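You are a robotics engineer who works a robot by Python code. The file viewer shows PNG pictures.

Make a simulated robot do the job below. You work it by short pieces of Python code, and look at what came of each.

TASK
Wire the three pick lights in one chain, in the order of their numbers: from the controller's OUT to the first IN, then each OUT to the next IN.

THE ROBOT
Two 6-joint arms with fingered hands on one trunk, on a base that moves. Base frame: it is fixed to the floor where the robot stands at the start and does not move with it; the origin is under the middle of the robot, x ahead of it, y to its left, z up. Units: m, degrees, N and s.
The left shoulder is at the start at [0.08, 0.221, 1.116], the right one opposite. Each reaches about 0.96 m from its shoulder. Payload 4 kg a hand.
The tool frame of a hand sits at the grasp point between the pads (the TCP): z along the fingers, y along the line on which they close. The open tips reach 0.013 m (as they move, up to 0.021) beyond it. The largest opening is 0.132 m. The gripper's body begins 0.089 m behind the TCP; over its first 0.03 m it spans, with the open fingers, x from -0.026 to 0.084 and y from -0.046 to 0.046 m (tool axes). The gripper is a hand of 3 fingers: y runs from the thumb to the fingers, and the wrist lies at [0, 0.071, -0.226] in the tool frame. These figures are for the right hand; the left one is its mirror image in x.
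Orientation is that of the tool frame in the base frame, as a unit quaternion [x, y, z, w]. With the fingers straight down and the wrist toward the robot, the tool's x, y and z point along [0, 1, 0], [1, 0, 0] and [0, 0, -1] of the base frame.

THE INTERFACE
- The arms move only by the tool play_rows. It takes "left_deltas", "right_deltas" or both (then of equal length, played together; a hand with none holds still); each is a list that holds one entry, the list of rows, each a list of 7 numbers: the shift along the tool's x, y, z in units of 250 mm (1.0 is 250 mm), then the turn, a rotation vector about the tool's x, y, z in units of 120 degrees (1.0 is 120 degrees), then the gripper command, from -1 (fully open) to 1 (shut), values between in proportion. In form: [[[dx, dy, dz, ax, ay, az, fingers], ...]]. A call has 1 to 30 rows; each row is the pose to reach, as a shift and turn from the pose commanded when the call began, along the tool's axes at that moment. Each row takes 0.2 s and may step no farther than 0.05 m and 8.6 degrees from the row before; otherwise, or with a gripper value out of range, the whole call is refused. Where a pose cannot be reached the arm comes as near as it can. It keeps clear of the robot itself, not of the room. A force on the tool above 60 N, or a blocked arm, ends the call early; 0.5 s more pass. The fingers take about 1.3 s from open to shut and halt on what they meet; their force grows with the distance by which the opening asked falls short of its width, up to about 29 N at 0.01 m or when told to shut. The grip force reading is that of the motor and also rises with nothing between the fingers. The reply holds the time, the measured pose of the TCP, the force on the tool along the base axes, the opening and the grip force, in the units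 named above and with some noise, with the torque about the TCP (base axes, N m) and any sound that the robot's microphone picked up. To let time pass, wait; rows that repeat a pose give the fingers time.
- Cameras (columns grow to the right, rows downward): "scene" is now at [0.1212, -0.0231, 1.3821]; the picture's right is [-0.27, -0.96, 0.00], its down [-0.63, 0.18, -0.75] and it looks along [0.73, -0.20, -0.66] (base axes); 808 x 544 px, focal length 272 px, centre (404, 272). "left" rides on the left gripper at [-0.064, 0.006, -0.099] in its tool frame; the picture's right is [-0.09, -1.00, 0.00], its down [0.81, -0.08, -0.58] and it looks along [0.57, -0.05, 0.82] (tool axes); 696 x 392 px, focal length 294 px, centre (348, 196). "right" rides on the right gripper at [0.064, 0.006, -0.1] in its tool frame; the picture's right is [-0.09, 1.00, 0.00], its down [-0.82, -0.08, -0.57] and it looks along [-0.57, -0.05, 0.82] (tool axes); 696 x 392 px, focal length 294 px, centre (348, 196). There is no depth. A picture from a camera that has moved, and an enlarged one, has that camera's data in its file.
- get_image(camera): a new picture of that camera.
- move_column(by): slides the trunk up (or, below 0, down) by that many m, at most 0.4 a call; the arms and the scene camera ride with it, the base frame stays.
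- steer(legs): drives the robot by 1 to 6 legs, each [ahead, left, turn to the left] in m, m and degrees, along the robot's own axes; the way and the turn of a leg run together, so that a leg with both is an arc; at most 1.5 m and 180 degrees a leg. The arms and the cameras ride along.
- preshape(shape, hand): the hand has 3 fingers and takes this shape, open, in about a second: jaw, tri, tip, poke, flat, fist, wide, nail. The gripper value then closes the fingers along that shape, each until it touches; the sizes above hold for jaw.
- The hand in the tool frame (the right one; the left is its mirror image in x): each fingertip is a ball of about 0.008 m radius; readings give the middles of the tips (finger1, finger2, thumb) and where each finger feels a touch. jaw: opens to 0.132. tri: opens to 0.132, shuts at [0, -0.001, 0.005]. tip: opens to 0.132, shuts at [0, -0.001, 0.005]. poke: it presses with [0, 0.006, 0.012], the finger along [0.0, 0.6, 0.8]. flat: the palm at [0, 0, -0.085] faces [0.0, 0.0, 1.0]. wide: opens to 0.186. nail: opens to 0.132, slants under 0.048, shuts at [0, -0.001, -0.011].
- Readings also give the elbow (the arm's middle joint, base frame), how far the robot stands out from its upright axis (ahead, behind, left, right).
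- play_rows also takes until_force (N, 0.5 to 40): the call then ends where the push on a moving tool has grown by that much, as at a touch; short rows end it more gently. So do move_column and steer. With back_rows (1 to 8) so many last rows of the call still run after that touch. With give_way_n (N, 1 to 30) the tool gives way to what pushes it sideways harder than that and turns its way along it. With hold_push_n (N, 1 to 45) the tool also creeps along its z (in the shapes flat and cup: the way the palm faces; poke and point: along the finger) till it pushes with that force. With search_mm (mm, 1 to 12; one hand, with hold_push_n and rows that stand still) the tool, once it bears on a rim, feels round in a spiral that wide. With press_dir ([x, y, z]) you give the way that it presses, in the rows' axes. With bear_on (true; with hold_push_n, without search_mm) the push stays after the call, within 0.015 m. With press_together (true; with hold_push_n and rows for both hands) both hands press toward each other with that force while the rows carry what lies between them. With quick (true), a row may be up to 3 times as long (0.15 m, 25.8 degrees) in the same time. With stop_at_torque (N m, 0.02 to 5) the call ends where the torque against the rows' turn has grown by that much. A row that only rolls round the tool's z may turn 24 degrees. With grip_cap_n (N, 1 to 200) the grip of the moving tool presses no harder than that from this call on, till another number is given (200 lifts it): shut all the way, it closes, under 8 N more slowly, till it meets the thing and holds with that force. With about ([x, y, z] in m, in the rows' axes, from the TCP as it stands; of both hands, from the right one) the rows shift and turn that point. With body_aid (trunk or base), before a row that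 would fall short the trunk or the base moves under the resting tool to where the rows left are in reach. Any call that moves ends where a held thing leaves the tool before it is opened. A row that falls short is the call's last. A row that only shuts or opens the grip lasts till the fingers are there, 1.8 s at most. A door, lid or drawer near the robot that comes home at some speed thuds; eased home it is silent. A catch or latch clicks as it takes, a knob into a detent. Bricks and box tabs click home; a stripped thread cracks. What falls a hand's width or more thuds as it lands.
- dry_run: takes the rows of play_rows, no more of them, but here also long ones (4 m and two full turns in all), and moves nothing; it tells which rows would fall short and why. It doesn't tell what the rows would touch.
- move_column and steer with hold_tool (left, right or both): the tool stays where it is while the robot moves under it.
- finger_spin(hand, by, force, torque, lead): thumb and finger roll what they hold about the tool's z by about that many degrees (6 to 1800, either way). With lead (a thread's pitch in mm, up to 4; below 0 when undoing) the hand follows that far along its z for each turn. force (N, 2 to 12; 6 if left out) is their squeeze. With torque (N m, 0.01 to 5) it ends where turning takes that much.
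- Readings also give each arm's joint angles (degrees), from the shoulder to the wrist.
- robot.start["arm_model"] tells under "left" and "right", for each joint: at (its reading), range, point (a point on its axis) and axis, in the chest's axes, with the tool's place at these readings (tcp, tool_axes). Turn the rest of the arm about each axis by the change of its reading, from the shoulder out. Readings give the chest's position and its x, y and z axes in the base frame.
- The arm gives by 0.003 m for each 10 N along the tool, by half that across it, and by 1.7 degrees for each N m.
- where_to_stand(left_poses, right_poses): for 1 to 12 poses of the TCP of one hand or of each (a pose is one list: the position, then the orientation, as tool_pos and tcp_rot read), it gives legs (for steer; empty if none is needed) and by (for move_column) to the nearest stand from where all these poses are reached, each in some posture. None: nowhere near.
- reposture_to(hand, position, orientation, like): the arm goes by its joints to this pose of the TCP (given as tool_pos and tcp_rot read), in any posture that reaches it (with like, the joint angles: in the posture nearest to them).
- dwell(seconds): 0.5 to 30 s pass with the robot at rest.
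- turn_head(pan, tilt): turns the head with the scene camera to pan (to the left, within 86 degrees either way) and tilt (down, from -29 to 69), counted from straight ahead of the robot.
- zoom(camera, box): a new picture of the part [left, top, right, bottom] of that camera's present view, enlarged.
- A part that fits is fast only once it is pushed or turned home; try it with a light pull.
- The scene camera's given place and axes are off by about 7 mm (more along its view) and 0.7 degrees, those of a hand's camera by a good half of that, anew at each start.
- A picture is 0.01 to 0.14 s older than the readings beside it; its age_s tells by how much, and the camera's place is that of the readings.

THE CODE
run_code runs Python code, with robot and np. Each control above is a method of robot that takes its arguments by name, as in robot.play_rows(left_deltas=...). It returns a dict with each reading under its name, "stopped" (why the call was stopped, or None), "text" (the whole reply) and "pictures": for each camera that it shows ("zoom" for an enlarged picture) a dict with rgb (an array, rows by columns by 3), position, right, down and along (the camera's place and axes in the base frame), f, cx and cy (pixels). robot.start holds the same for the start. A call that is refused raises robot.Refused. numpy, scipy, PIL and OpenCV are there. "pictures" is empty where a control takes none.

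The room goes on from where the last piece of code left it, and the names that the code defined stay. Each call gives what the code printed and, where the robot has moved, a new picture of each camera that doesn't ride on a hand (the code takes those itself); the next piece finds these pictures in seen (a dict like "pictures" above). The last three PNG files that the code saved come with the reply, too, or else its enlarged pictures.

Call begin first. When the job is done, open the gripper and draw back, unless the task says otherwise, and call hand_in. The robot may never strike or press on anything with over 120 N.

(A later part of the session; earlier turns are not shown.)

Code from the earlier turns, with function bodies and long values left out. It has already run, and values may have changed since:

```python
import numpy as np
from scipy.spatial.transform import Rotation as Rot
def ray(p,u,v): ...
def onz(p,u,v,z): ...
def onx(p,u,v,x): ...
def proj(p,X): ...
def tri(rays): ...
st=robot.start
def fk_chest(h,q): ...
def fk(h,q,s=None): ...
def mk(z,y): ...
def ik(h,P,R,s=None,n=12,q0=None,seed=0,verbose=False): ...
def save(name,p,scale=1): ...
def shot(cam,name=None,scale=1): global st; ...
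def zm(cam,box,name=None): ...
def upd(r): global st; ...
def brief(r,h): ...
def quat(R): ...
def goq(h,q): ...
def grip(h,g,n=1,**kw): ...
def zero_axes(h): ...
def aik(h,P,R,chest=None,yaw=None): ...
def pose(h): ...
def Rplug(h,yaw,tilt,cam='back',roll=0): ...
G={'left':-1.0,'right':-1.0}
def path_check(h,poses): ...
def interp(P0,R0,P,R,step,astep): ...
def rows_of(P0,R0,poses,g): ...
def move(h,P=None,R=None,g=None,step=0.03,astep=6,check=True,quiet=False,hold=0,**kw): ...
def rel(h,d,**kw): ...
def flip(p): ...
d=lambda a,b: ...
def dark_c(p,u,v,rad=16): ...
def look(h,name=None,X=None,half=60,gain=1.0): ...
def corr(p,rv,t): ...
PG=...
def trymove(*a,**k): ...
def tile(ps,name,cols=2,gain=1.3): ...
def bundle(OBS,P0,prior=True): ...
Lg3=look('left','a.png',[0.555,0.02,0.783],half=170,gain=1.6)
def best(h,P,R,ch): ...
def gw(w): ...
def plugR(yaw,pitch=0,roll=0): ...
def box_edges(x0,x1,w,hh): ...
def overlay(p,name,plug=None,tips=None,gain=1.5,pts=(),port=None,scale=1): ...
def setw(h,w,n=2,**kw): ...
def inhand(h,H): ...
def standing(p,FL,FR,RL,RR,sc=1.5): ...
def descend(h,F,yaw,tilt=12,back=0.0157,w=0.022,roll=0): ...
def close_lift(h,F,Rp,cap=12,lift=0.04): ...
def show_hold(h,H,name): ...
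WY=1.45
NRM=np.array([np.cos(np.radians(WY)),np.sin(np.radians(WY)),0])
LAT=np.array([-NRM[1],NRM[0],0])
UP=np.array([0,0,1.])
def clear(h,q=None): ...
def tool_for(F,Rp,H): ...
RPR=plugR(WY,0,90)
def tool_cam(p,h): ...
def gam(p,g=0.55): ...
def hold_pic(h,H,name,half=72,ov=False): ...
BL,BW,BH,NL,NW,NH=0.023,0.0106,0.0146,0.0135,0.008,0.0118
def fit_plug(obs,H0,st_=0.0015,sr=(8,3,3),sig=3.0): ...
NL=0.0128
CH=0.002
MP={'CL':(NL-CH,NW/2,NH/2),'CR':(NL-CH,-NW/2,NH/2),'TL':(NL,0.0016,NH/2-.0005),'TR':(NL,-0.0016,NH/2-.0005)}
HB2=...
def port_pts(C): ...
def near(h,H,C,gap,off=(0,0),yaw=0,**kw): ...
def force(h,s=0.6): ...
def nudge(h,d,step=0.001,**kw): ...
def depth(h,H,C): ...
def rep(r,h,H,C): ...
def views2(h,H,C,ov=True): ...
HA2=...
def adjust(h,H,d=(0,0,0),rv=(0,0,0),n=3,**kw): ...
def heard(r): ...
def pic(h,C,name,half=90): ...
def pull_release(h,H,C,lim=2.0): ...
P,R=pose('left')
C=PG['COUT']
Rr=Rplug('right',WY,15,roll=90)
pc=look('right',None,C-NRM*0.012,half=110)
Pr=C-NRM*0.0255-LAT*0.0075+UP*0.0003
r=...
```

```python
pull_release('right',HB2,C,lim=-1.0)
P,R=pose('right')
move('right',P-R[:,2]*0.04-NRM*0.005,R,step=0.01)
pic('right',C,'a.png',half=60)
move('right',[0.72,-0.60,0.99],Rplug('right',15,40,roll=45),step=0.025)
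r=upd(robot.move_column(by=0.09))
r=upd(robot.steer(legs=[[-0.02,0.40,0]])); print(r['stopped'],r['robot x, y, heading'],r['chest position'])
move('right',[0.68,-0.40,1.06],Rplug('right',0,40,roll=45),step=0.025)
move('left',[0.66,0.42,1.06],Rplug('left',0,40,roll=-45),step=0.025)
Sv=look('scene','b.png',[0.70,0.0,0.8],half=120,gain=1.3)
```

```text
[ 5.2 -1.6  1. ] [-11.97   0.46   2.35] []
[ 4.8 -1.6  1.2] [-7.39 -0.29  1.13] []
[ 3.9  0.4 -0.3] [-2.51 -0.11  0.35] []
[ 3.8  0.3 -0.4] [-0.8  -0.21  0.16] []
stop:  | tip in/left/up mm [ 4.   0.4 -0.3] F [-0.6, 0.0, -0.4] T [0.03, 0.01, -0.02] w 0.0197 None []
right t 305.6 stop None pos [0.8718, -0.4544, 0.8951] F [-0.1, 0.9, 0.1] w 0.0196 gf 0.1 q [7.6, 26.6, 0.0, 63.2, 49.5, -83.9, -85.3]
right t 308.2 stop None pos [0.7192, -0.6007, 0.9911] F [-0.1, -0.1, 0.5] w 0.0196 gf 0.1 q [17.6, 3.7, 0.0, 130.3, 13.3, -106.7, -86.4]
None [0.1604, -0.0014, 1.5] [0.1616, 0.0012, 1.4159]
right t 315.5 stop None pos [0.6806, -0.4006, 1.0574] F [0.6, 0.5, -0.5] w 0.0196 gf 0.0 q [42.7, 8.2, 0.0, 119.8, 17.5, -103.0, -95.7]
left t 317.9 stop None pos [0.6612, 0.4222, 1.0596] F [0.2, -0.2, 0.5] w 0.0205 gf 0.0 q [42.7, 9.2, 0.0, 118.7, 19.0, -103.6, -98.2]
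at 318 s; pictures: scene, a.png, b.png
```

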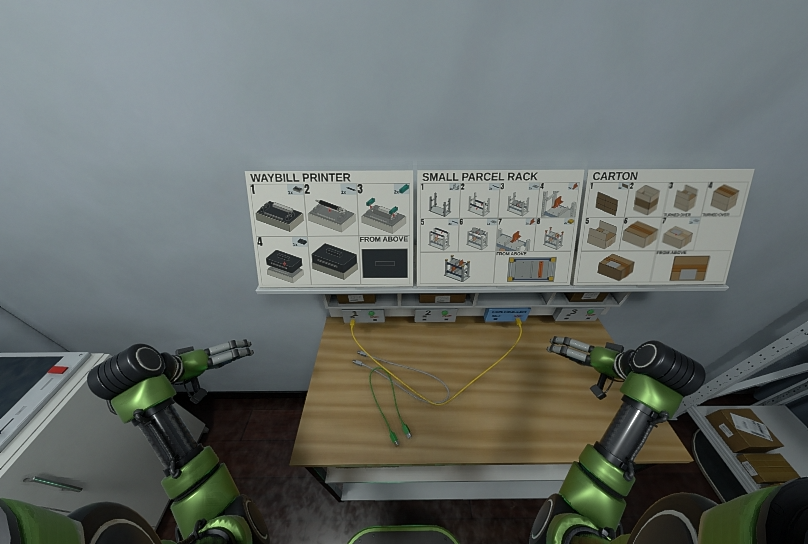

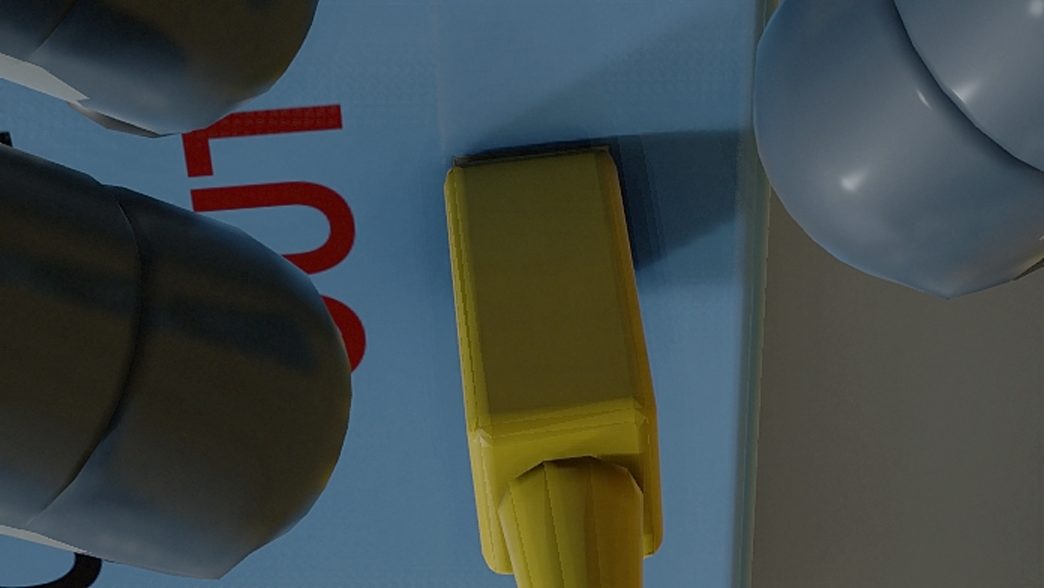

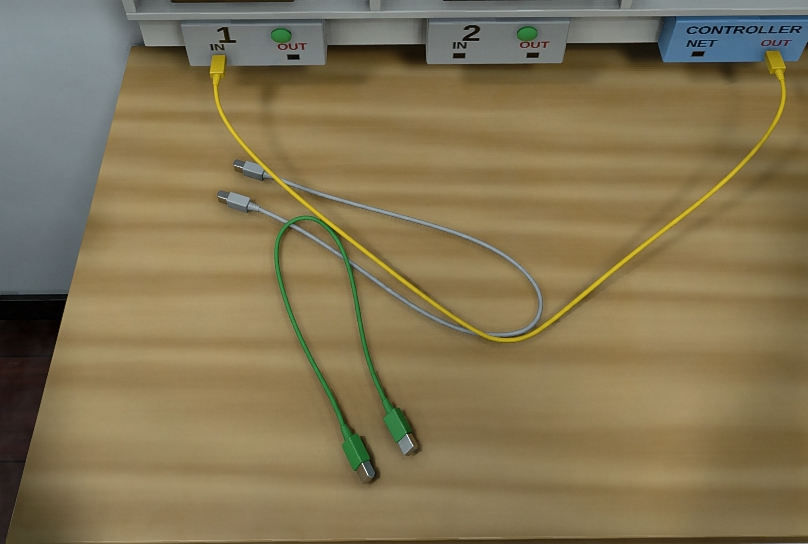

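```python
for uv in [(410,455),(404,436),(392,412),(371,480),(362,460),(350,436),(305,216),(540,300),(510,341),(235,164),(265,175),(219,196),(250,207)]: print(uv,onz(Sv,*uv,0.790))
def best2(h,P,R,ch):
    s=aik(h,P,R,chest=ch,yaw=1.5); s=[t for t in s if t[1][5]<0] or s
    return int(s[0][0]) if s else None
for cz in (1.46,1.52,1.58):
  for bx,by in ((0.16,0.0),(0.16,0.2),(0.08,0.0),(0.08,0.2),(0.16,0.4)):
    ch=[bx,by,cz]
    print(cz,bx,by,'z.80',[best2('right',[0.58,0.0,0.797],Rplug('right',y,12),ch) for y in (-155,-120,-90,-60,-30)],'z.95',[best2('right',[0.58,0.0,0.95],Rplug('right',y,12),ch) for y in (-155,-120,-90,-60,-30)])
```

```text
(410, 455) [ 0.5431 -0.0077  0.79  ]
(404, 436) [ 0.5579 -0.0023  0.79  ]
(392, 412) [0.5769 0.0087 0.79  ]
(371, 480) [0.5234 0.0253 0.79  ]
(362, 460) [0.5382 0.0337 0.79  ]
(350, 436) [0.5566 0.0452 0.79  ]
(305, 216) [0.7629 0.1044 0.79  ]
(540, 300) [ 0.6809 -0.1334  0.79  ]
(510, 341) [ 0.6413 -0.1013  0.79  ]
(235, 164) [0.8222 0.1871 0.79  ]
(265, 175) [0.8096 0.1524 0.79  ]
(219, 196) [0.7835 0.1983 0.79  ]
(250, 207) [0.7717 0.1635 0.79  ]
1.46 0.16 0.0 z.80 [20, 5, -3, -6, -2] z.95 [1, -16, -28, -32, -25]
1.46 0.16 0.2 z.80 [3, -7, -10, -5, 7] z.95 [-17, -31, -35, -28, -12]
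1.46 0.08 0.0 z.80 [23, 12, 6, 2, 5] z.95 [2, -14, -24, -26, -18]
1.46 0.08 0.2 z.80 [8, -2, -5, -1, 10] z.95 [-13, -27, -31, -24, -9]
1.46 0.16 0.4 z.80 [-4, -8, -3, 9, 28] z.95 [-28, -33, -25, -10, 9]
1.52 0.16 0.0 z.80 [29, 17, 10, 7, 9] z.95 [8, -9, -19, -23, -16]
1.52 0.16 0.2 z.80 [13, 3, 1, 4, 16] z.95 [-9, -22, -26, -19, -5]
1.52 0.08 0.0 z.80 [None, None, None, None, 21] z.95 [9, -5, -14, -16, -10]
1.52 0.08 0.2 z.80 [20, 13, 9, 10, 20] z.95 [-6, -18, -22, -15, -1]
1.52 0.16 0.4 z.80 [8, 4, 7, 18, 36] z.95 [-19, -24, -17, -2, 17]
1.58 0.16 0.0 z.80 [21, None, None, None, 13] z.95 [16, 0, -9, -12, -7]
1.58 0.16 0.2 z.80 [25, 18, 15, 17, 26] z.95 [-1, -13, -16, -10, 2]
1.58 0.08 0.0 z.80 [None, None, None, None, None] z.95 [18, 4, -2, -5, 0]
1.58 0.08 0.2 z.80 [None, None, None, None, 33] z.95 [2, -8, -11, -6, 6]
1.58 0.16 0.4 z.80 [None, None, 23, 29, 45] z.95 [-10, -14, -8, 5, 24]
at 318 s; pictures: none, as the robot has not moved
```

```python
r=upd(robot.move_column(by=0.085)); print(r['chest position'])
def plan(h,way,step=0.03,astep=6):
    P0,R0=pose(h); ps=[]
    for P,R in way:
        P=np.array(P,float); ps+=interp(P0,R0,P,R,step,astep); P0,R0=P,R
    return ps
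def run(h,way,step=0.03,astep=6,**kw):
    ps=plan(h,way,step,astep); w,j,q=path_check(h,ps)
    if w<0.5 or j>35: raise RuntimeError(f'path margin {w} jump {j} q {q}')
    P0,R0=pose(h)
    while ps:
        part,ps=ps[:30],ps[30:]
        r=upd(robot.play_rows(**{h+'_deltas':[rows_of(P0,R0,part,G[h])]},**kw))
        if r['stopped']: break
        P0,R0=part[-1]
    brief(r,h); return r
G['right']=gw(0.03)
way=[([0.62,-0.25,0.97],Rplug('right',-45,25,roll=45)),([0.60,-0.10,0.92],Rplug('right',-95,12,roll=35)),([0.59,0.0,0.87],Rplug('right',-135,10,roll=12)),([0.572,0.004,0.838],Rplug('right',-152,10))]
print(path_check('right',plan('right',way)))
run('right',way)
g1=look('right',None,[0.565,0.015,0.79],half=150); overlay(g1,'a.png',(np.array([0.555,-0.003,0.79]),plugR(-152)),st['right_fingertips'],scale=2)
```

```text
[0.1622, -0.0009, 1.5009]
(4.0, 11.300000000000004, array([-23. ,   9.4,   0. ,  73.9,  39.6, -94.7,  89.4]))
right t 326.3 stop None pos [0.5743, 0.0047, 0.8376] F [0.0, 0.4, 0.5] w 0.0283 gf 0.0 q [-22.9, 9.1, 0.0, 74.6, 39.2, -94.8, 89.7]
at 326 s; pictures: scene, a.png
```

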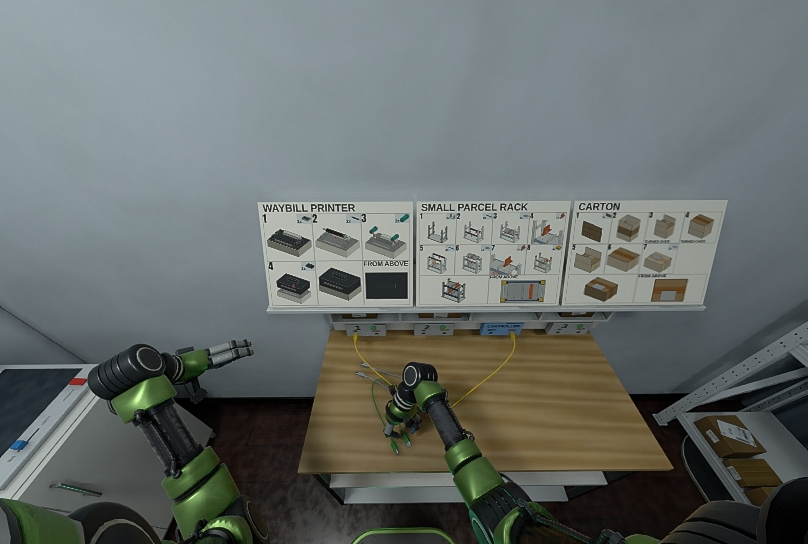

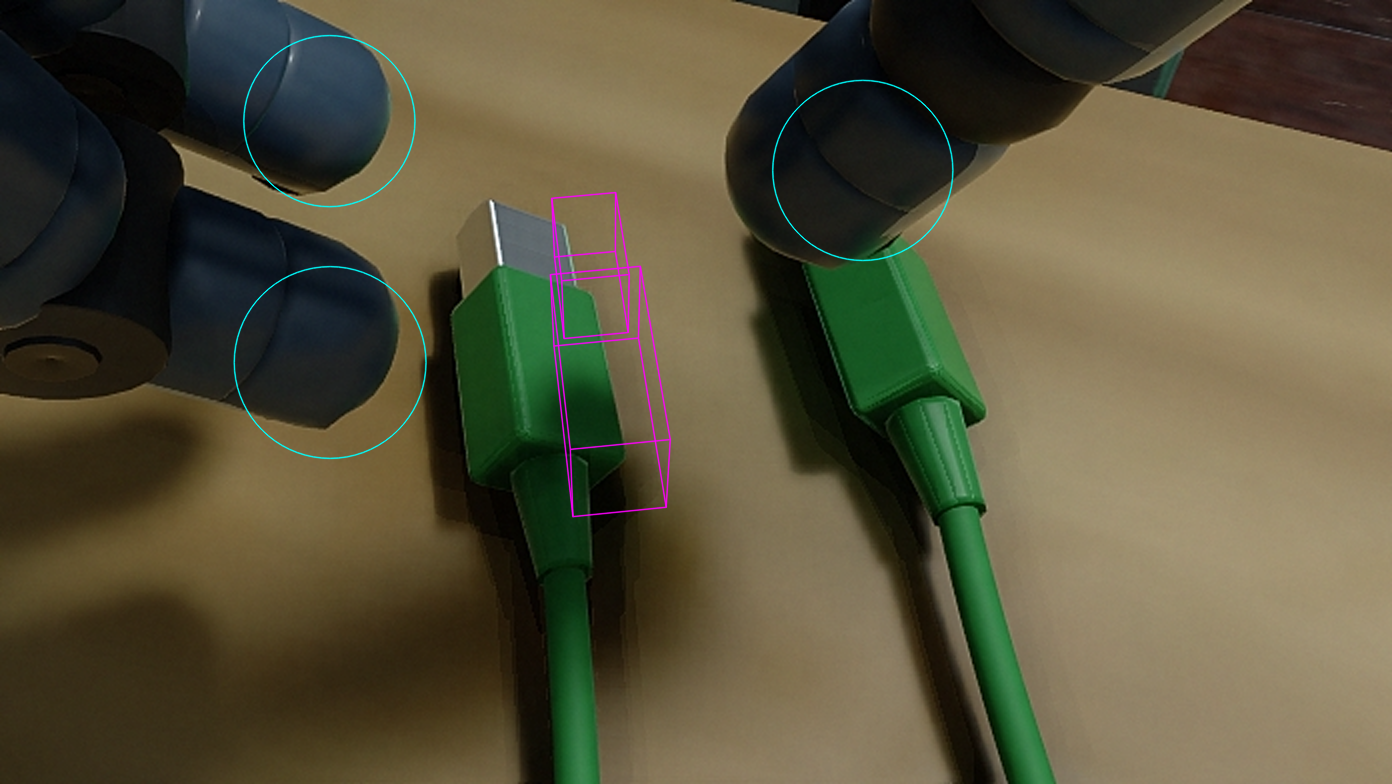

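```python
e_=0.0004
def BC(fr,lr,tb): return (-e_ if fr=='F' else -BL+e_,(BW/2-e_)*(1 if lr=='L' else -1),(BH/2-e_)*(1 if tb=='T' else -1))
for fr in 'FR':
    for lr in 'LR':
        for tb in 'TB': MP['b'+fr+lr+tb]=BC(fr,lr,tb)
MP['CLB']=(NL-CH,NW/2,-NH/2); MP['CRB']=(NL-CH,-NW/2,-NH/2); MP['boot']=(-BL-0.012,0,0)
def ypr(R):
    y,p,r=Rot.from_matrix(R).as_euler('ZYX',degrees=True); return round(y,1),round(-p,1),round(r,1)
G1=fit_plug([(g1,2,[('CR',492,201),('CL',457,238),('CRB',565,226),('bFRT',502,266),('bFLT',453,315),('bRRT',522,440),('bRLT',474,482),('bFRB',590,293),('bRRB',625,458)])],(np.array([0.558,-0.012,0.7905]),plugR(-152,0,-55)),st_=0.006,sr=(30,10,20))
print(G1[0],ypr(G1[1]))
G2=fit_plug([(g1,2,[('bFLT',805,268),('bFRB',905,240),('bRLT',858,420),('bRRT',935,368),('bRRB',985,412),('boot',958,510)])],(np.array([0.54,0.03,0.7905]),plugR(-152,0,-30)),st_=0.006,sr=(30,10,20))
print(G2[0],ypr(G2[1]))
overlay(g1,'a.png',G1,None,scale=2)
```

```text
shift mm [ 0.8  0.5 -1.2] rot [ 1.4 -3.9 -0. ] res px [-1.8  0.1 -1.  -0.8  1.8 -1.  -3.7  2.8  1.3 -2.   1.5 -1.7  0.2 -1.2
  1.7  2.3 -0.1  1.6]
[ 0.557  -0.0118  0.7894] (np.float64(-148.9), np.float64(2.3), np.float64(-53.6))
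shift mm [10.2  4.1 -3.2] rot [-9.4 -8.9  2.6] res px [ -8.5 -10.3   6.6  11.7   1.5  -3.5  -3.5  10.   -2.8  -7.4   6.5  -0.4]
[0.5319 0.0235 0.7857] (np.float64(-144.7), np.float64(5.8), np.float64(-39.8))
at 326 s; pictures: a.png
```

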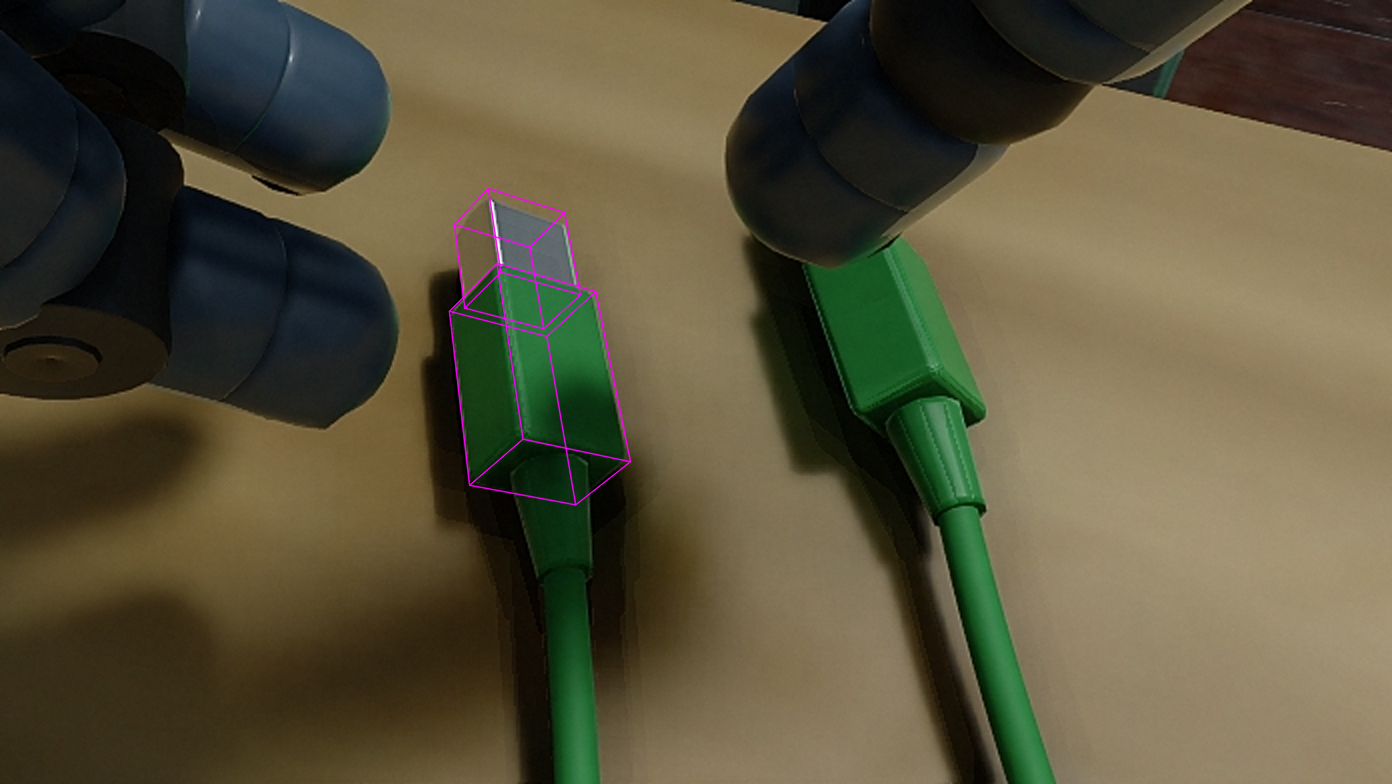

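```python
G2=fit_plug([(g1,2,[('bFLB',805,268),('bFRT',905,240),('bRLB',858,420),('bRLT',935,368),('bRRT',985,412),('boot',958,510)])],(np.array([0.535,0.027,0.7905]),plugR(-150,0,40)),st_=0.006,sr=(30,10,20))
print(G2[0],ypr(G2[1]))
overlay(g1,'a.png',G2,None,scale=2)
overlay(Lg3,'b.png',G2,None,scale=1.5)
```

```text
shift mm [ 7.  -5.9 -7. ] rot [10.8 -1.3  6.2] res px [-10.9   3.4  13.    5.3  -9.    4.8  12.7   6.8  -2.  -16.4  -3.7  -3.4]
[0.529  0.0235 0.7814] (np.float64(-146.5), np.float64(5.3), np.float64(50.6))
at 326 s; pictures: a.png, b.png
```

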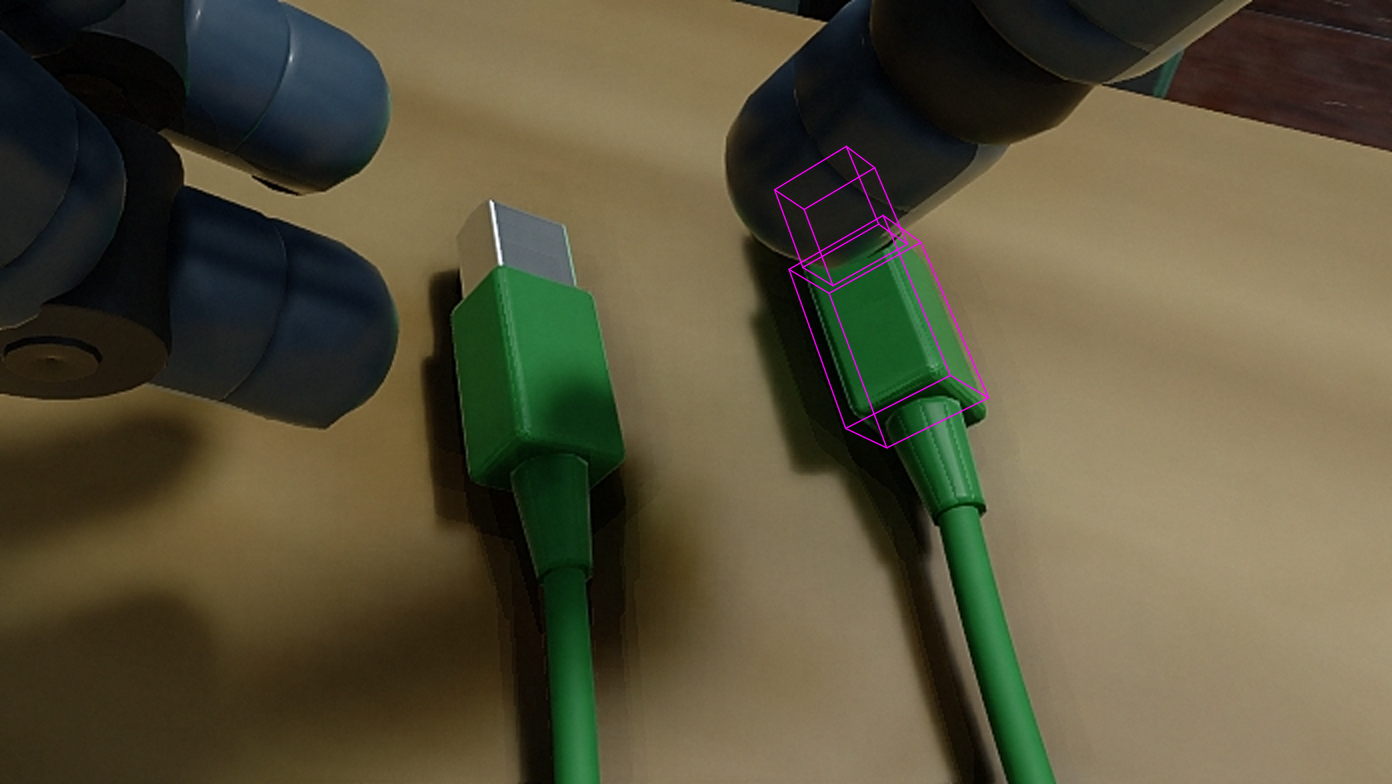

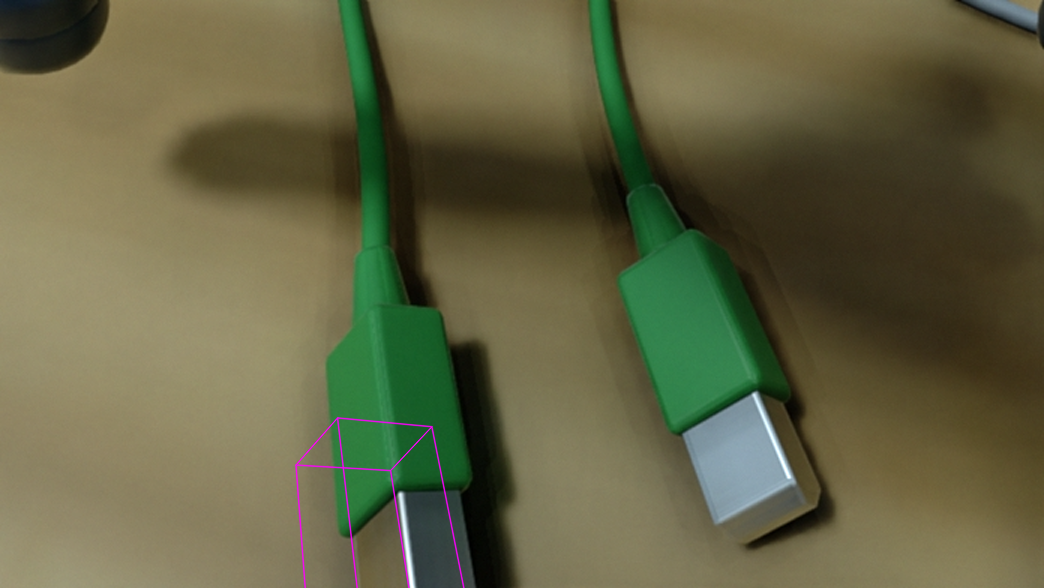

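```python
a=onz(g1,563/2,580/2,0.789); b=onz(g1,576/2,784/2,0.7885); ycord=np.degrees(np.arctan2(*(a-b)[[1,0]])); print(a,b,ycord)
dcord=(a-b)/np.linalg.norm(a-b); dcord[2]=0
Pc=a-dcord*0.022; Rc=Rplug('right',ycord,0)
setw('right',0.018)
move('right',[Pc[0],Pc[1],0.812],Rc,step=0.01)
r=move('right',[Pc[0],Pc[1],0.789],Rc,step=0.002,until_force=2.0); print(r.get('right_touch'))
p=look('right',None,pose('right')[0],half=150); overlay(p,'a.png',G1,None,scale=1.5)
```

```text
[0.5878 0.0062 0.789 ] [0.6055 0.0148 0.7885] -154.07791486236854
right t 328.7 stop None pos [0.6076, 0.014, 0.8134] F [-0.5, 0.2, 0.5] w 0.0165 gf 0.0 q [-21.9, 9.1, 0.0, 70.7, 40.5, -84.0, 81.1]
right t 331.5 stop stopped in row 12 (right hand): the force on the tool changed by as much as was asked; the commanded pose now lies on the row's line, as far along as the tool got pos [0.6073, 0.0161, 0.7955] F [0.4, -0.5, 0.3] w 0.0164 gf 0.1 q [-22.1, 10.0, 0.0, 66.4, 40.8, -81.0, 79.5]
None
at 331 s; pictures: scene, a.png
```

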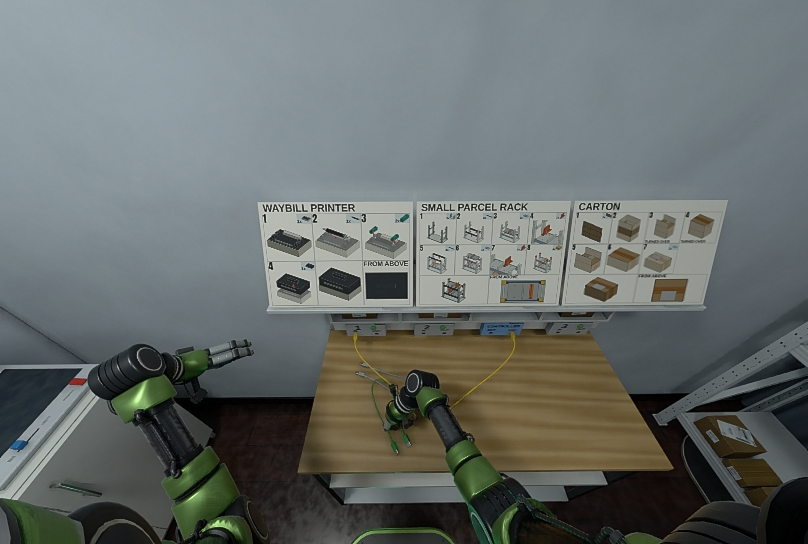

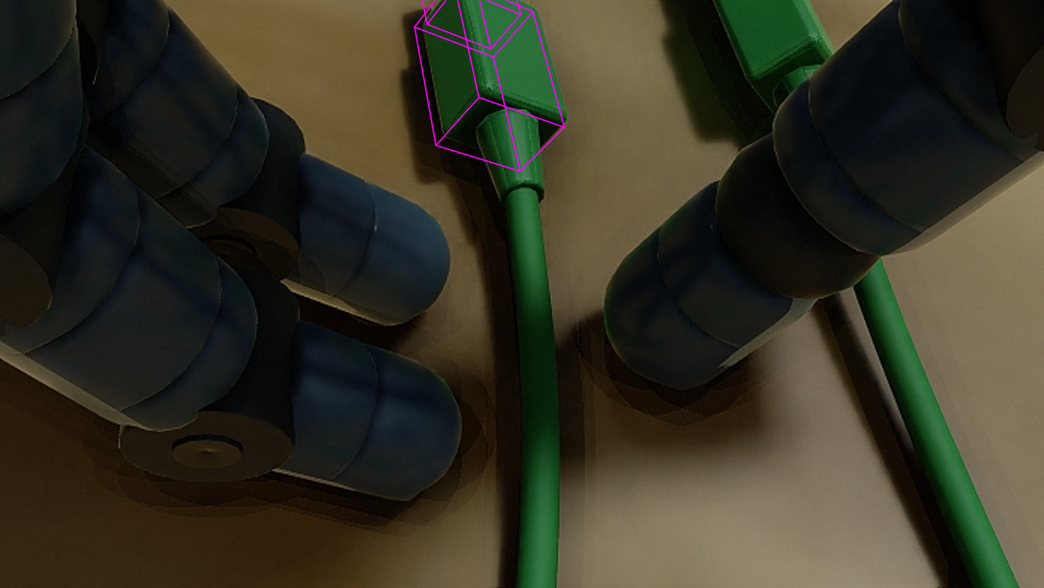

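```python
G['right']=1.0; r=grip('right',1.0,3,grip_cap_n=7); brief(r,'right'); print(r['right_fingertips'],r.get('right_touch'))
p=look('right',None,pose('right')[0],half=170); overlay(p,'a.png',None,None,scale=1.5)
r=nudge('right',[0,0,0.02],step=0.004); brief(r,'right'); print(r['right_fingertips'],r.get('right_touch'))
p=look('right',None,pose('right')[0],half=170); overlay(p,'b.png',None,None,scale=1.5)
```

```text
right t 332.9 stop None pos [0.6057, 0.0164, 0.7959] F [0.8, 0.6, 3.6] w 0.0 gf 7.1 q [-22.1, 10.0, 0.0, 66.5, 40.8, -81.1, 79.5]
[[0.0118, 0.0045, 0.0062], [-0.0119, 0.0059, 0.0074], [-0.0001, -0.0081, 0.0054]] [None, [-0.0108, 0.0049, 0.0161], [0.0005, -0.0089, 0.0158]]
right t 334.9 stop None pos [0.6069, 0.0157, 0.8142] F [0.4, -0.4, -0.2] w 0.0 gf 6.4 q [-22.1, 8.9, 0.0, 71.3, 40.4, -83.8, 81.9]
[[0.0117, 0.0036, 0.0061], [-0.0119, 0.0059, 0.0074], [-0.0001, -0.0081, 0.0054]] None
at 335 s; pictures: scene, a.png, b.png
```

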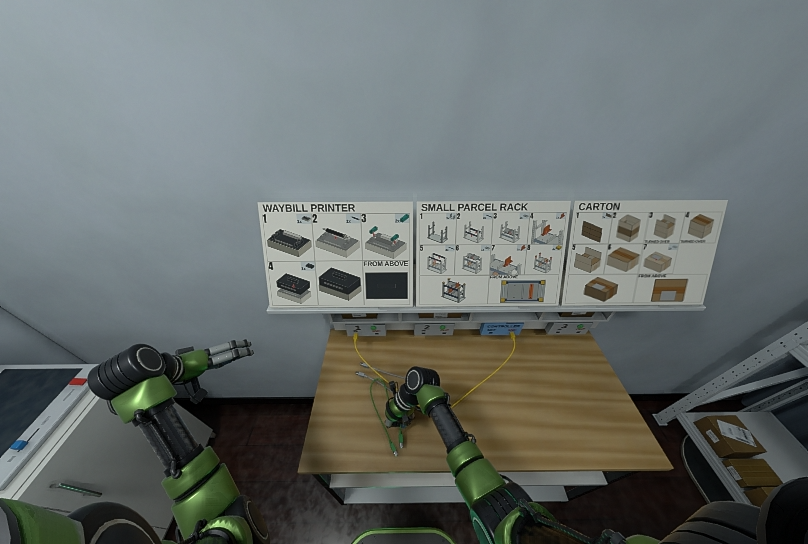

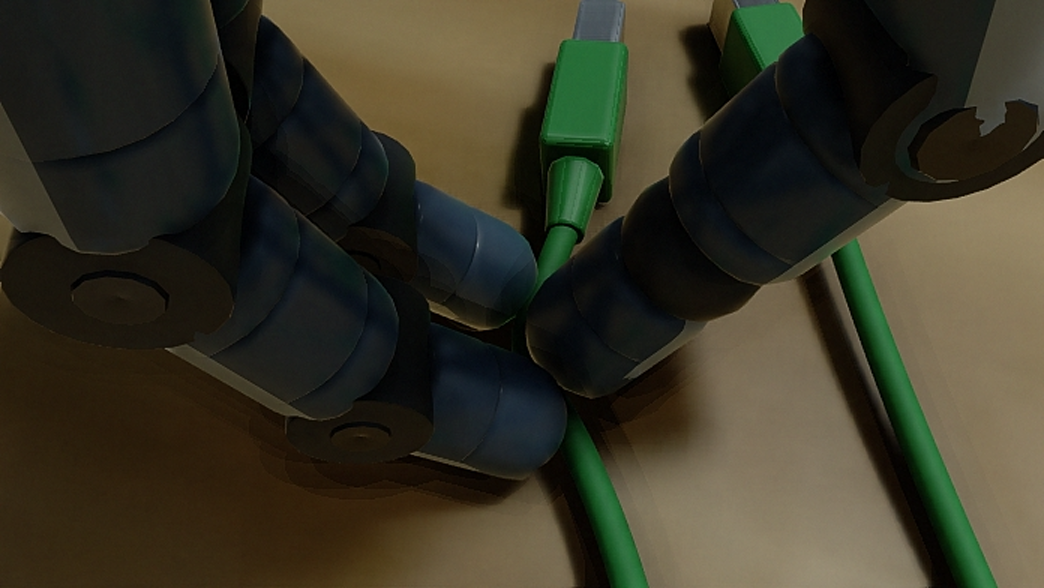

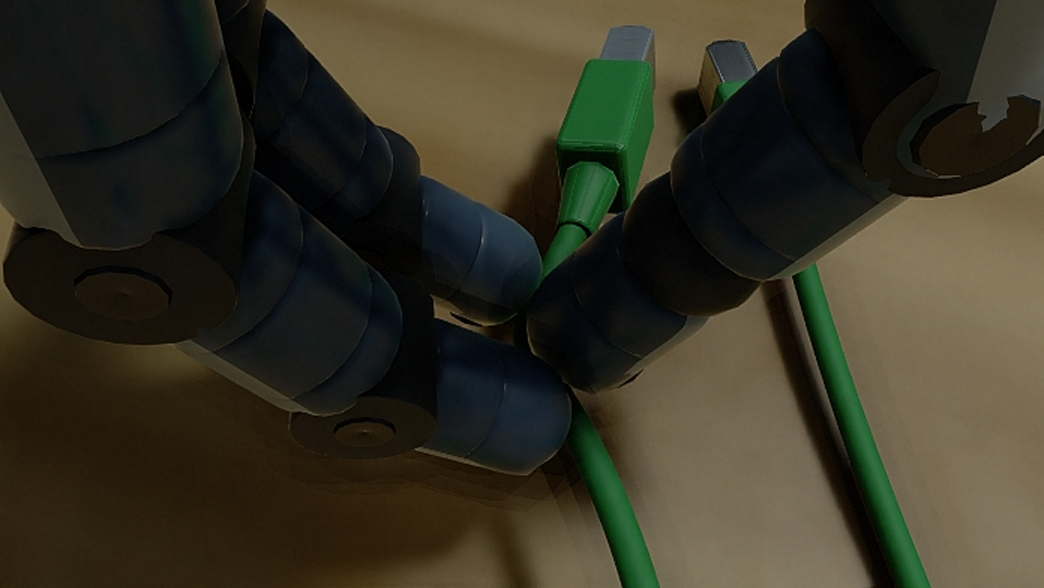

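```python
run('right',[([0.565,-0.02,0.83],Rplug('right',-150,0)),([0.565,-0.06,0.86],Rplug('right',-125,5,roll=8))],step=0.01,astep=4)
p=look('right',None,pose('right')[0],half=200); overlay(p,'a.png',None,None,scale=1.5)
look('scene','b.png',[0.66,-0.02,0.8],half=110,gain=1.3);
```

```text
right t 338.1 stop None pos [0.5644, -0.0594, 0.8601] F [-0.8, 0.8, -0.8] w 0.0 gf 7.5 q [-21.6, 2.0, 0.0, 88.6, 25.9, -110.5, 64.9]
at 339 s; pictures: scene, a.png, b.png
```

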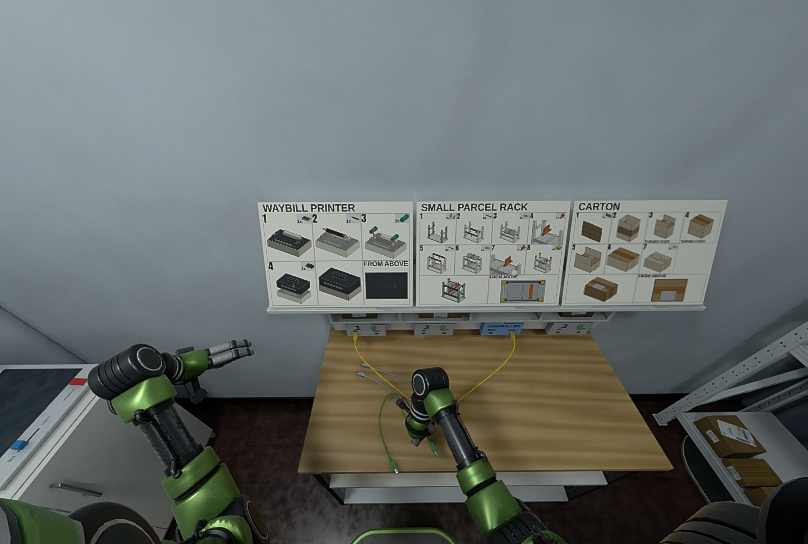

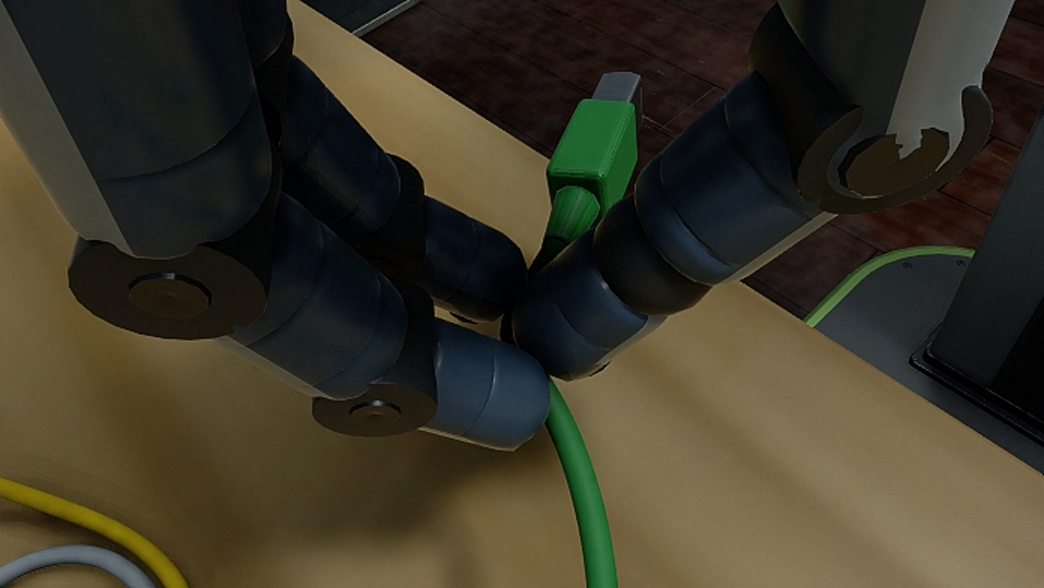

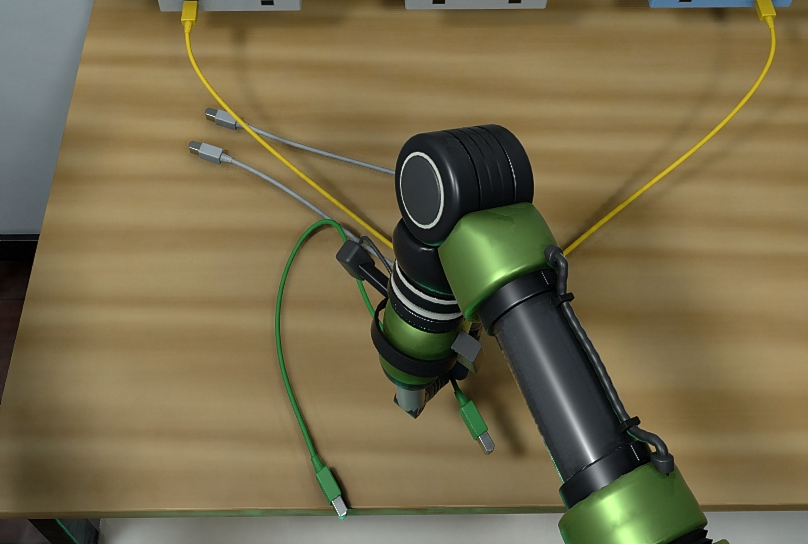

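```python
run('right',[([0.59,-0.13,0.85],Rplug('right',-100,10,roll=20)),([0.61,-0.27,0.84],Rplug('right',-75,15,roll=20))],step=0.012,astep=4)
p=look('right',None,pose('right')[0],half=200); overlay(p,'a.png',None,None,scale=1.5)
look('scene','b.png',[0.66,-0.12,0.8],half=130,gain=1.3);
```

```text
right t 342.9 stop None pos [0.6083, -0.2709, 0.841] F [0.1, -0.2, 0.8] w 0.0 gf 7.3 q [1.2, -5.9, 0.0, 93.1, -16.8, -103.6, -8.7]
at 346 s; pictures: scene, a.png, b.png
```

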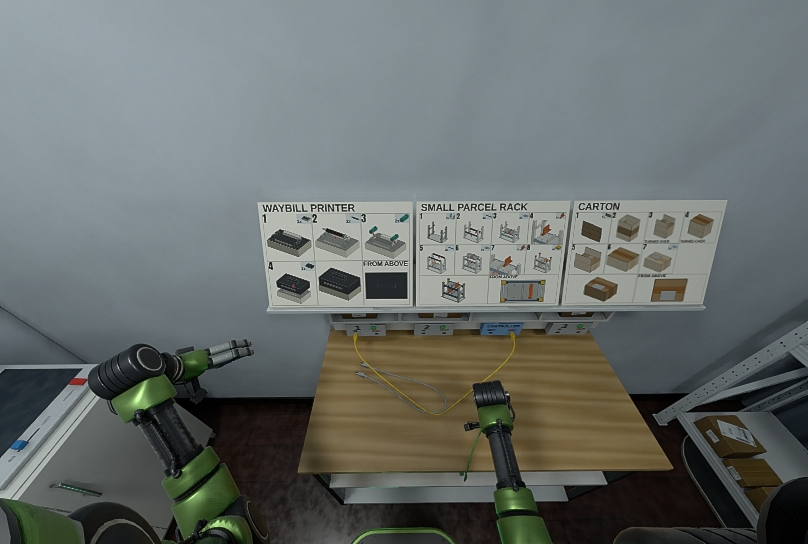

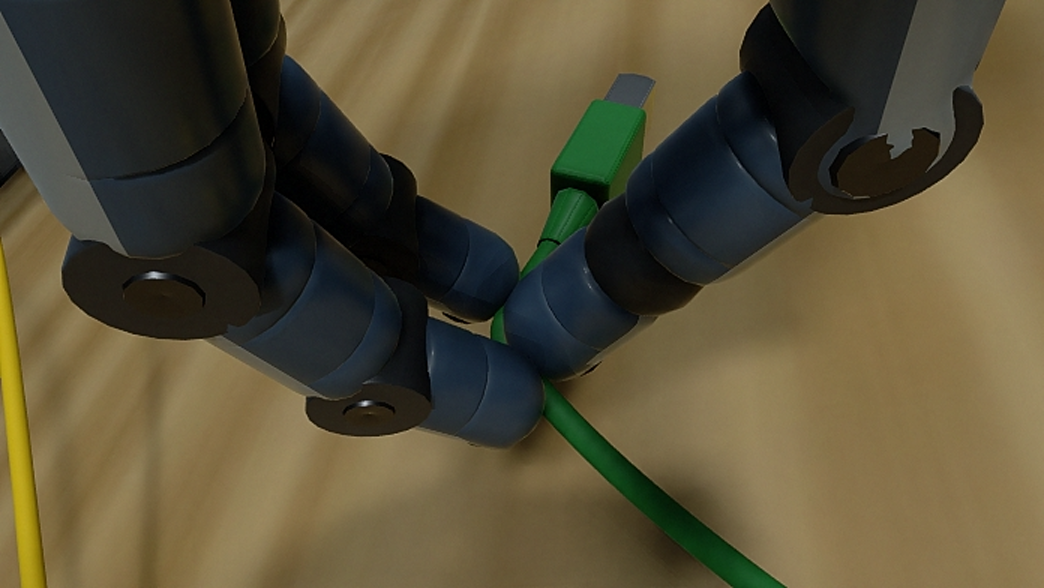

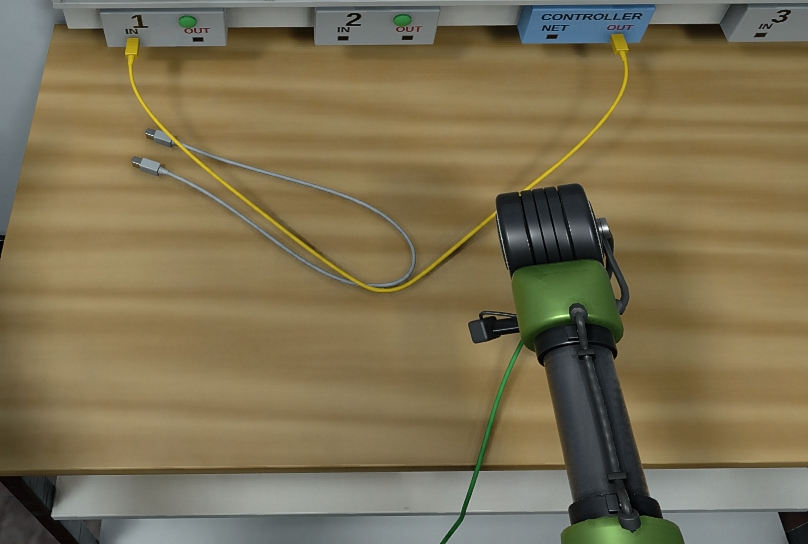

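```python
look('scene','b.png',[0.50,-0.2,0.70],half=60,gain=1.8);
```

```text
at 349 s; pictures: b.png
```

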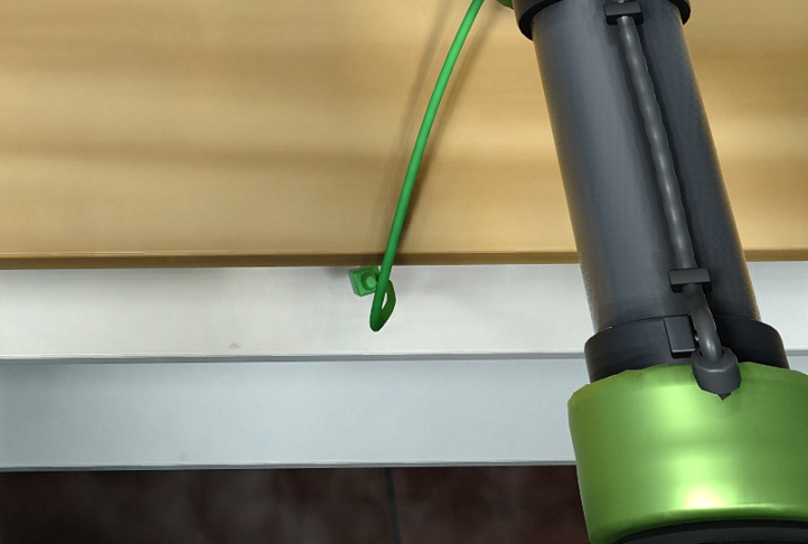

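```python
way=[([0.61,-0.30,0.89],Rplug('right',-45,40,roll=15)),([0.61,-0.36,0.98],Rplug('right',-20,62,roll=5))]
run('right',way,step=0.01,astep=3.5)
p=look('right',None,pose('right')[0],half=200); overlay(p,'a.png',None,None,scale=1.5)
look('scene','b.png',[0.55,-0.3,0.82],half=110,gain=1.5);
```

```text
right t 356.2 stop None pos [0.612, -0.3601, 0.9777] F [0.5, 0.0, -0.8] w 0.0 gf 6.3 q [6.3, -27.5, 0.0, 113.7, -63.2, -58.5, -25.8]
at 358 s; pictures: scene, a.png, b.png
```

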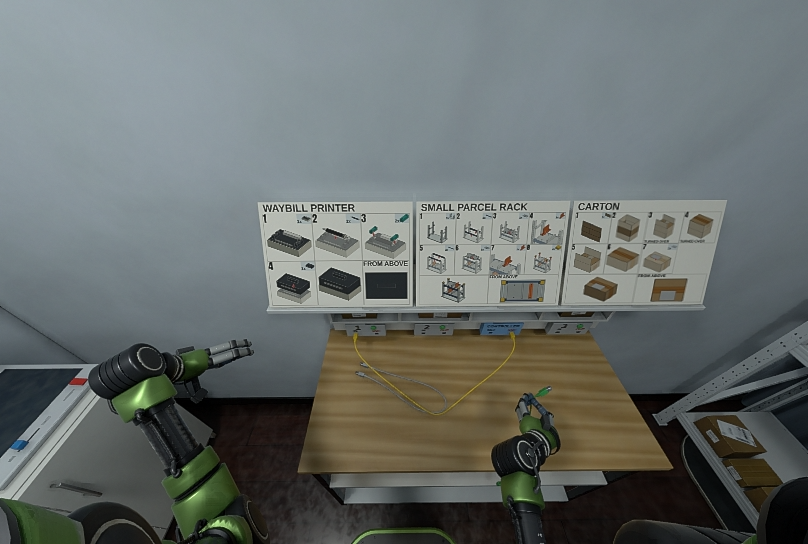

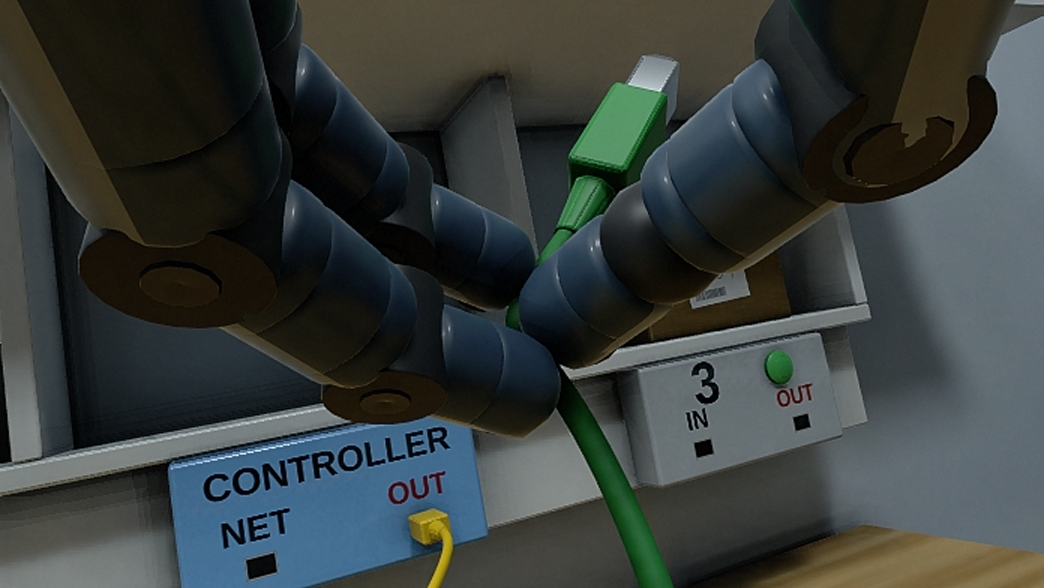

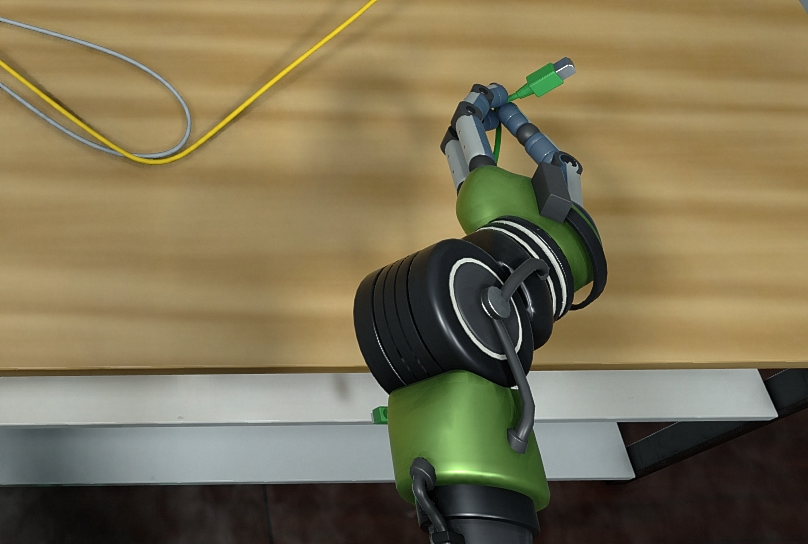

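```python
way=[([0.60,-0.45,1.10],Rplug('right',-15,68,roll=5)),([0.62,-0.52,1.21],Rplug('right',-15,70,roll=5))]
run('right',way,step=0.01,astep=3.5); print(clear('right'))
p=look('left','a.png',[0.6,-0.5,1.0],half=120,gain=1.5)
look('scene','b.png',[0.58,-0.45,0.92],half=120,gain=1.5);
```

```text
right t 359.4 stop None pos [0.6093, -0.3844, 1.0108] F [0.3, -0.2, -0.5] w 0.0 gf 6.7 q [13.7, -28.7, 0.0, 118.9, -59.9, -52.5, -33.4]
{'wrist': [0.437, -0.26, 1.118], 'dx': np.float64(-0.469), 'gap': np.float64(0.425), 'ledge': np.float64(0.296), 'elbow': [0.102, -0.188, 1.154]}
at 360 s; pictures: scene, a.png, b.png
```

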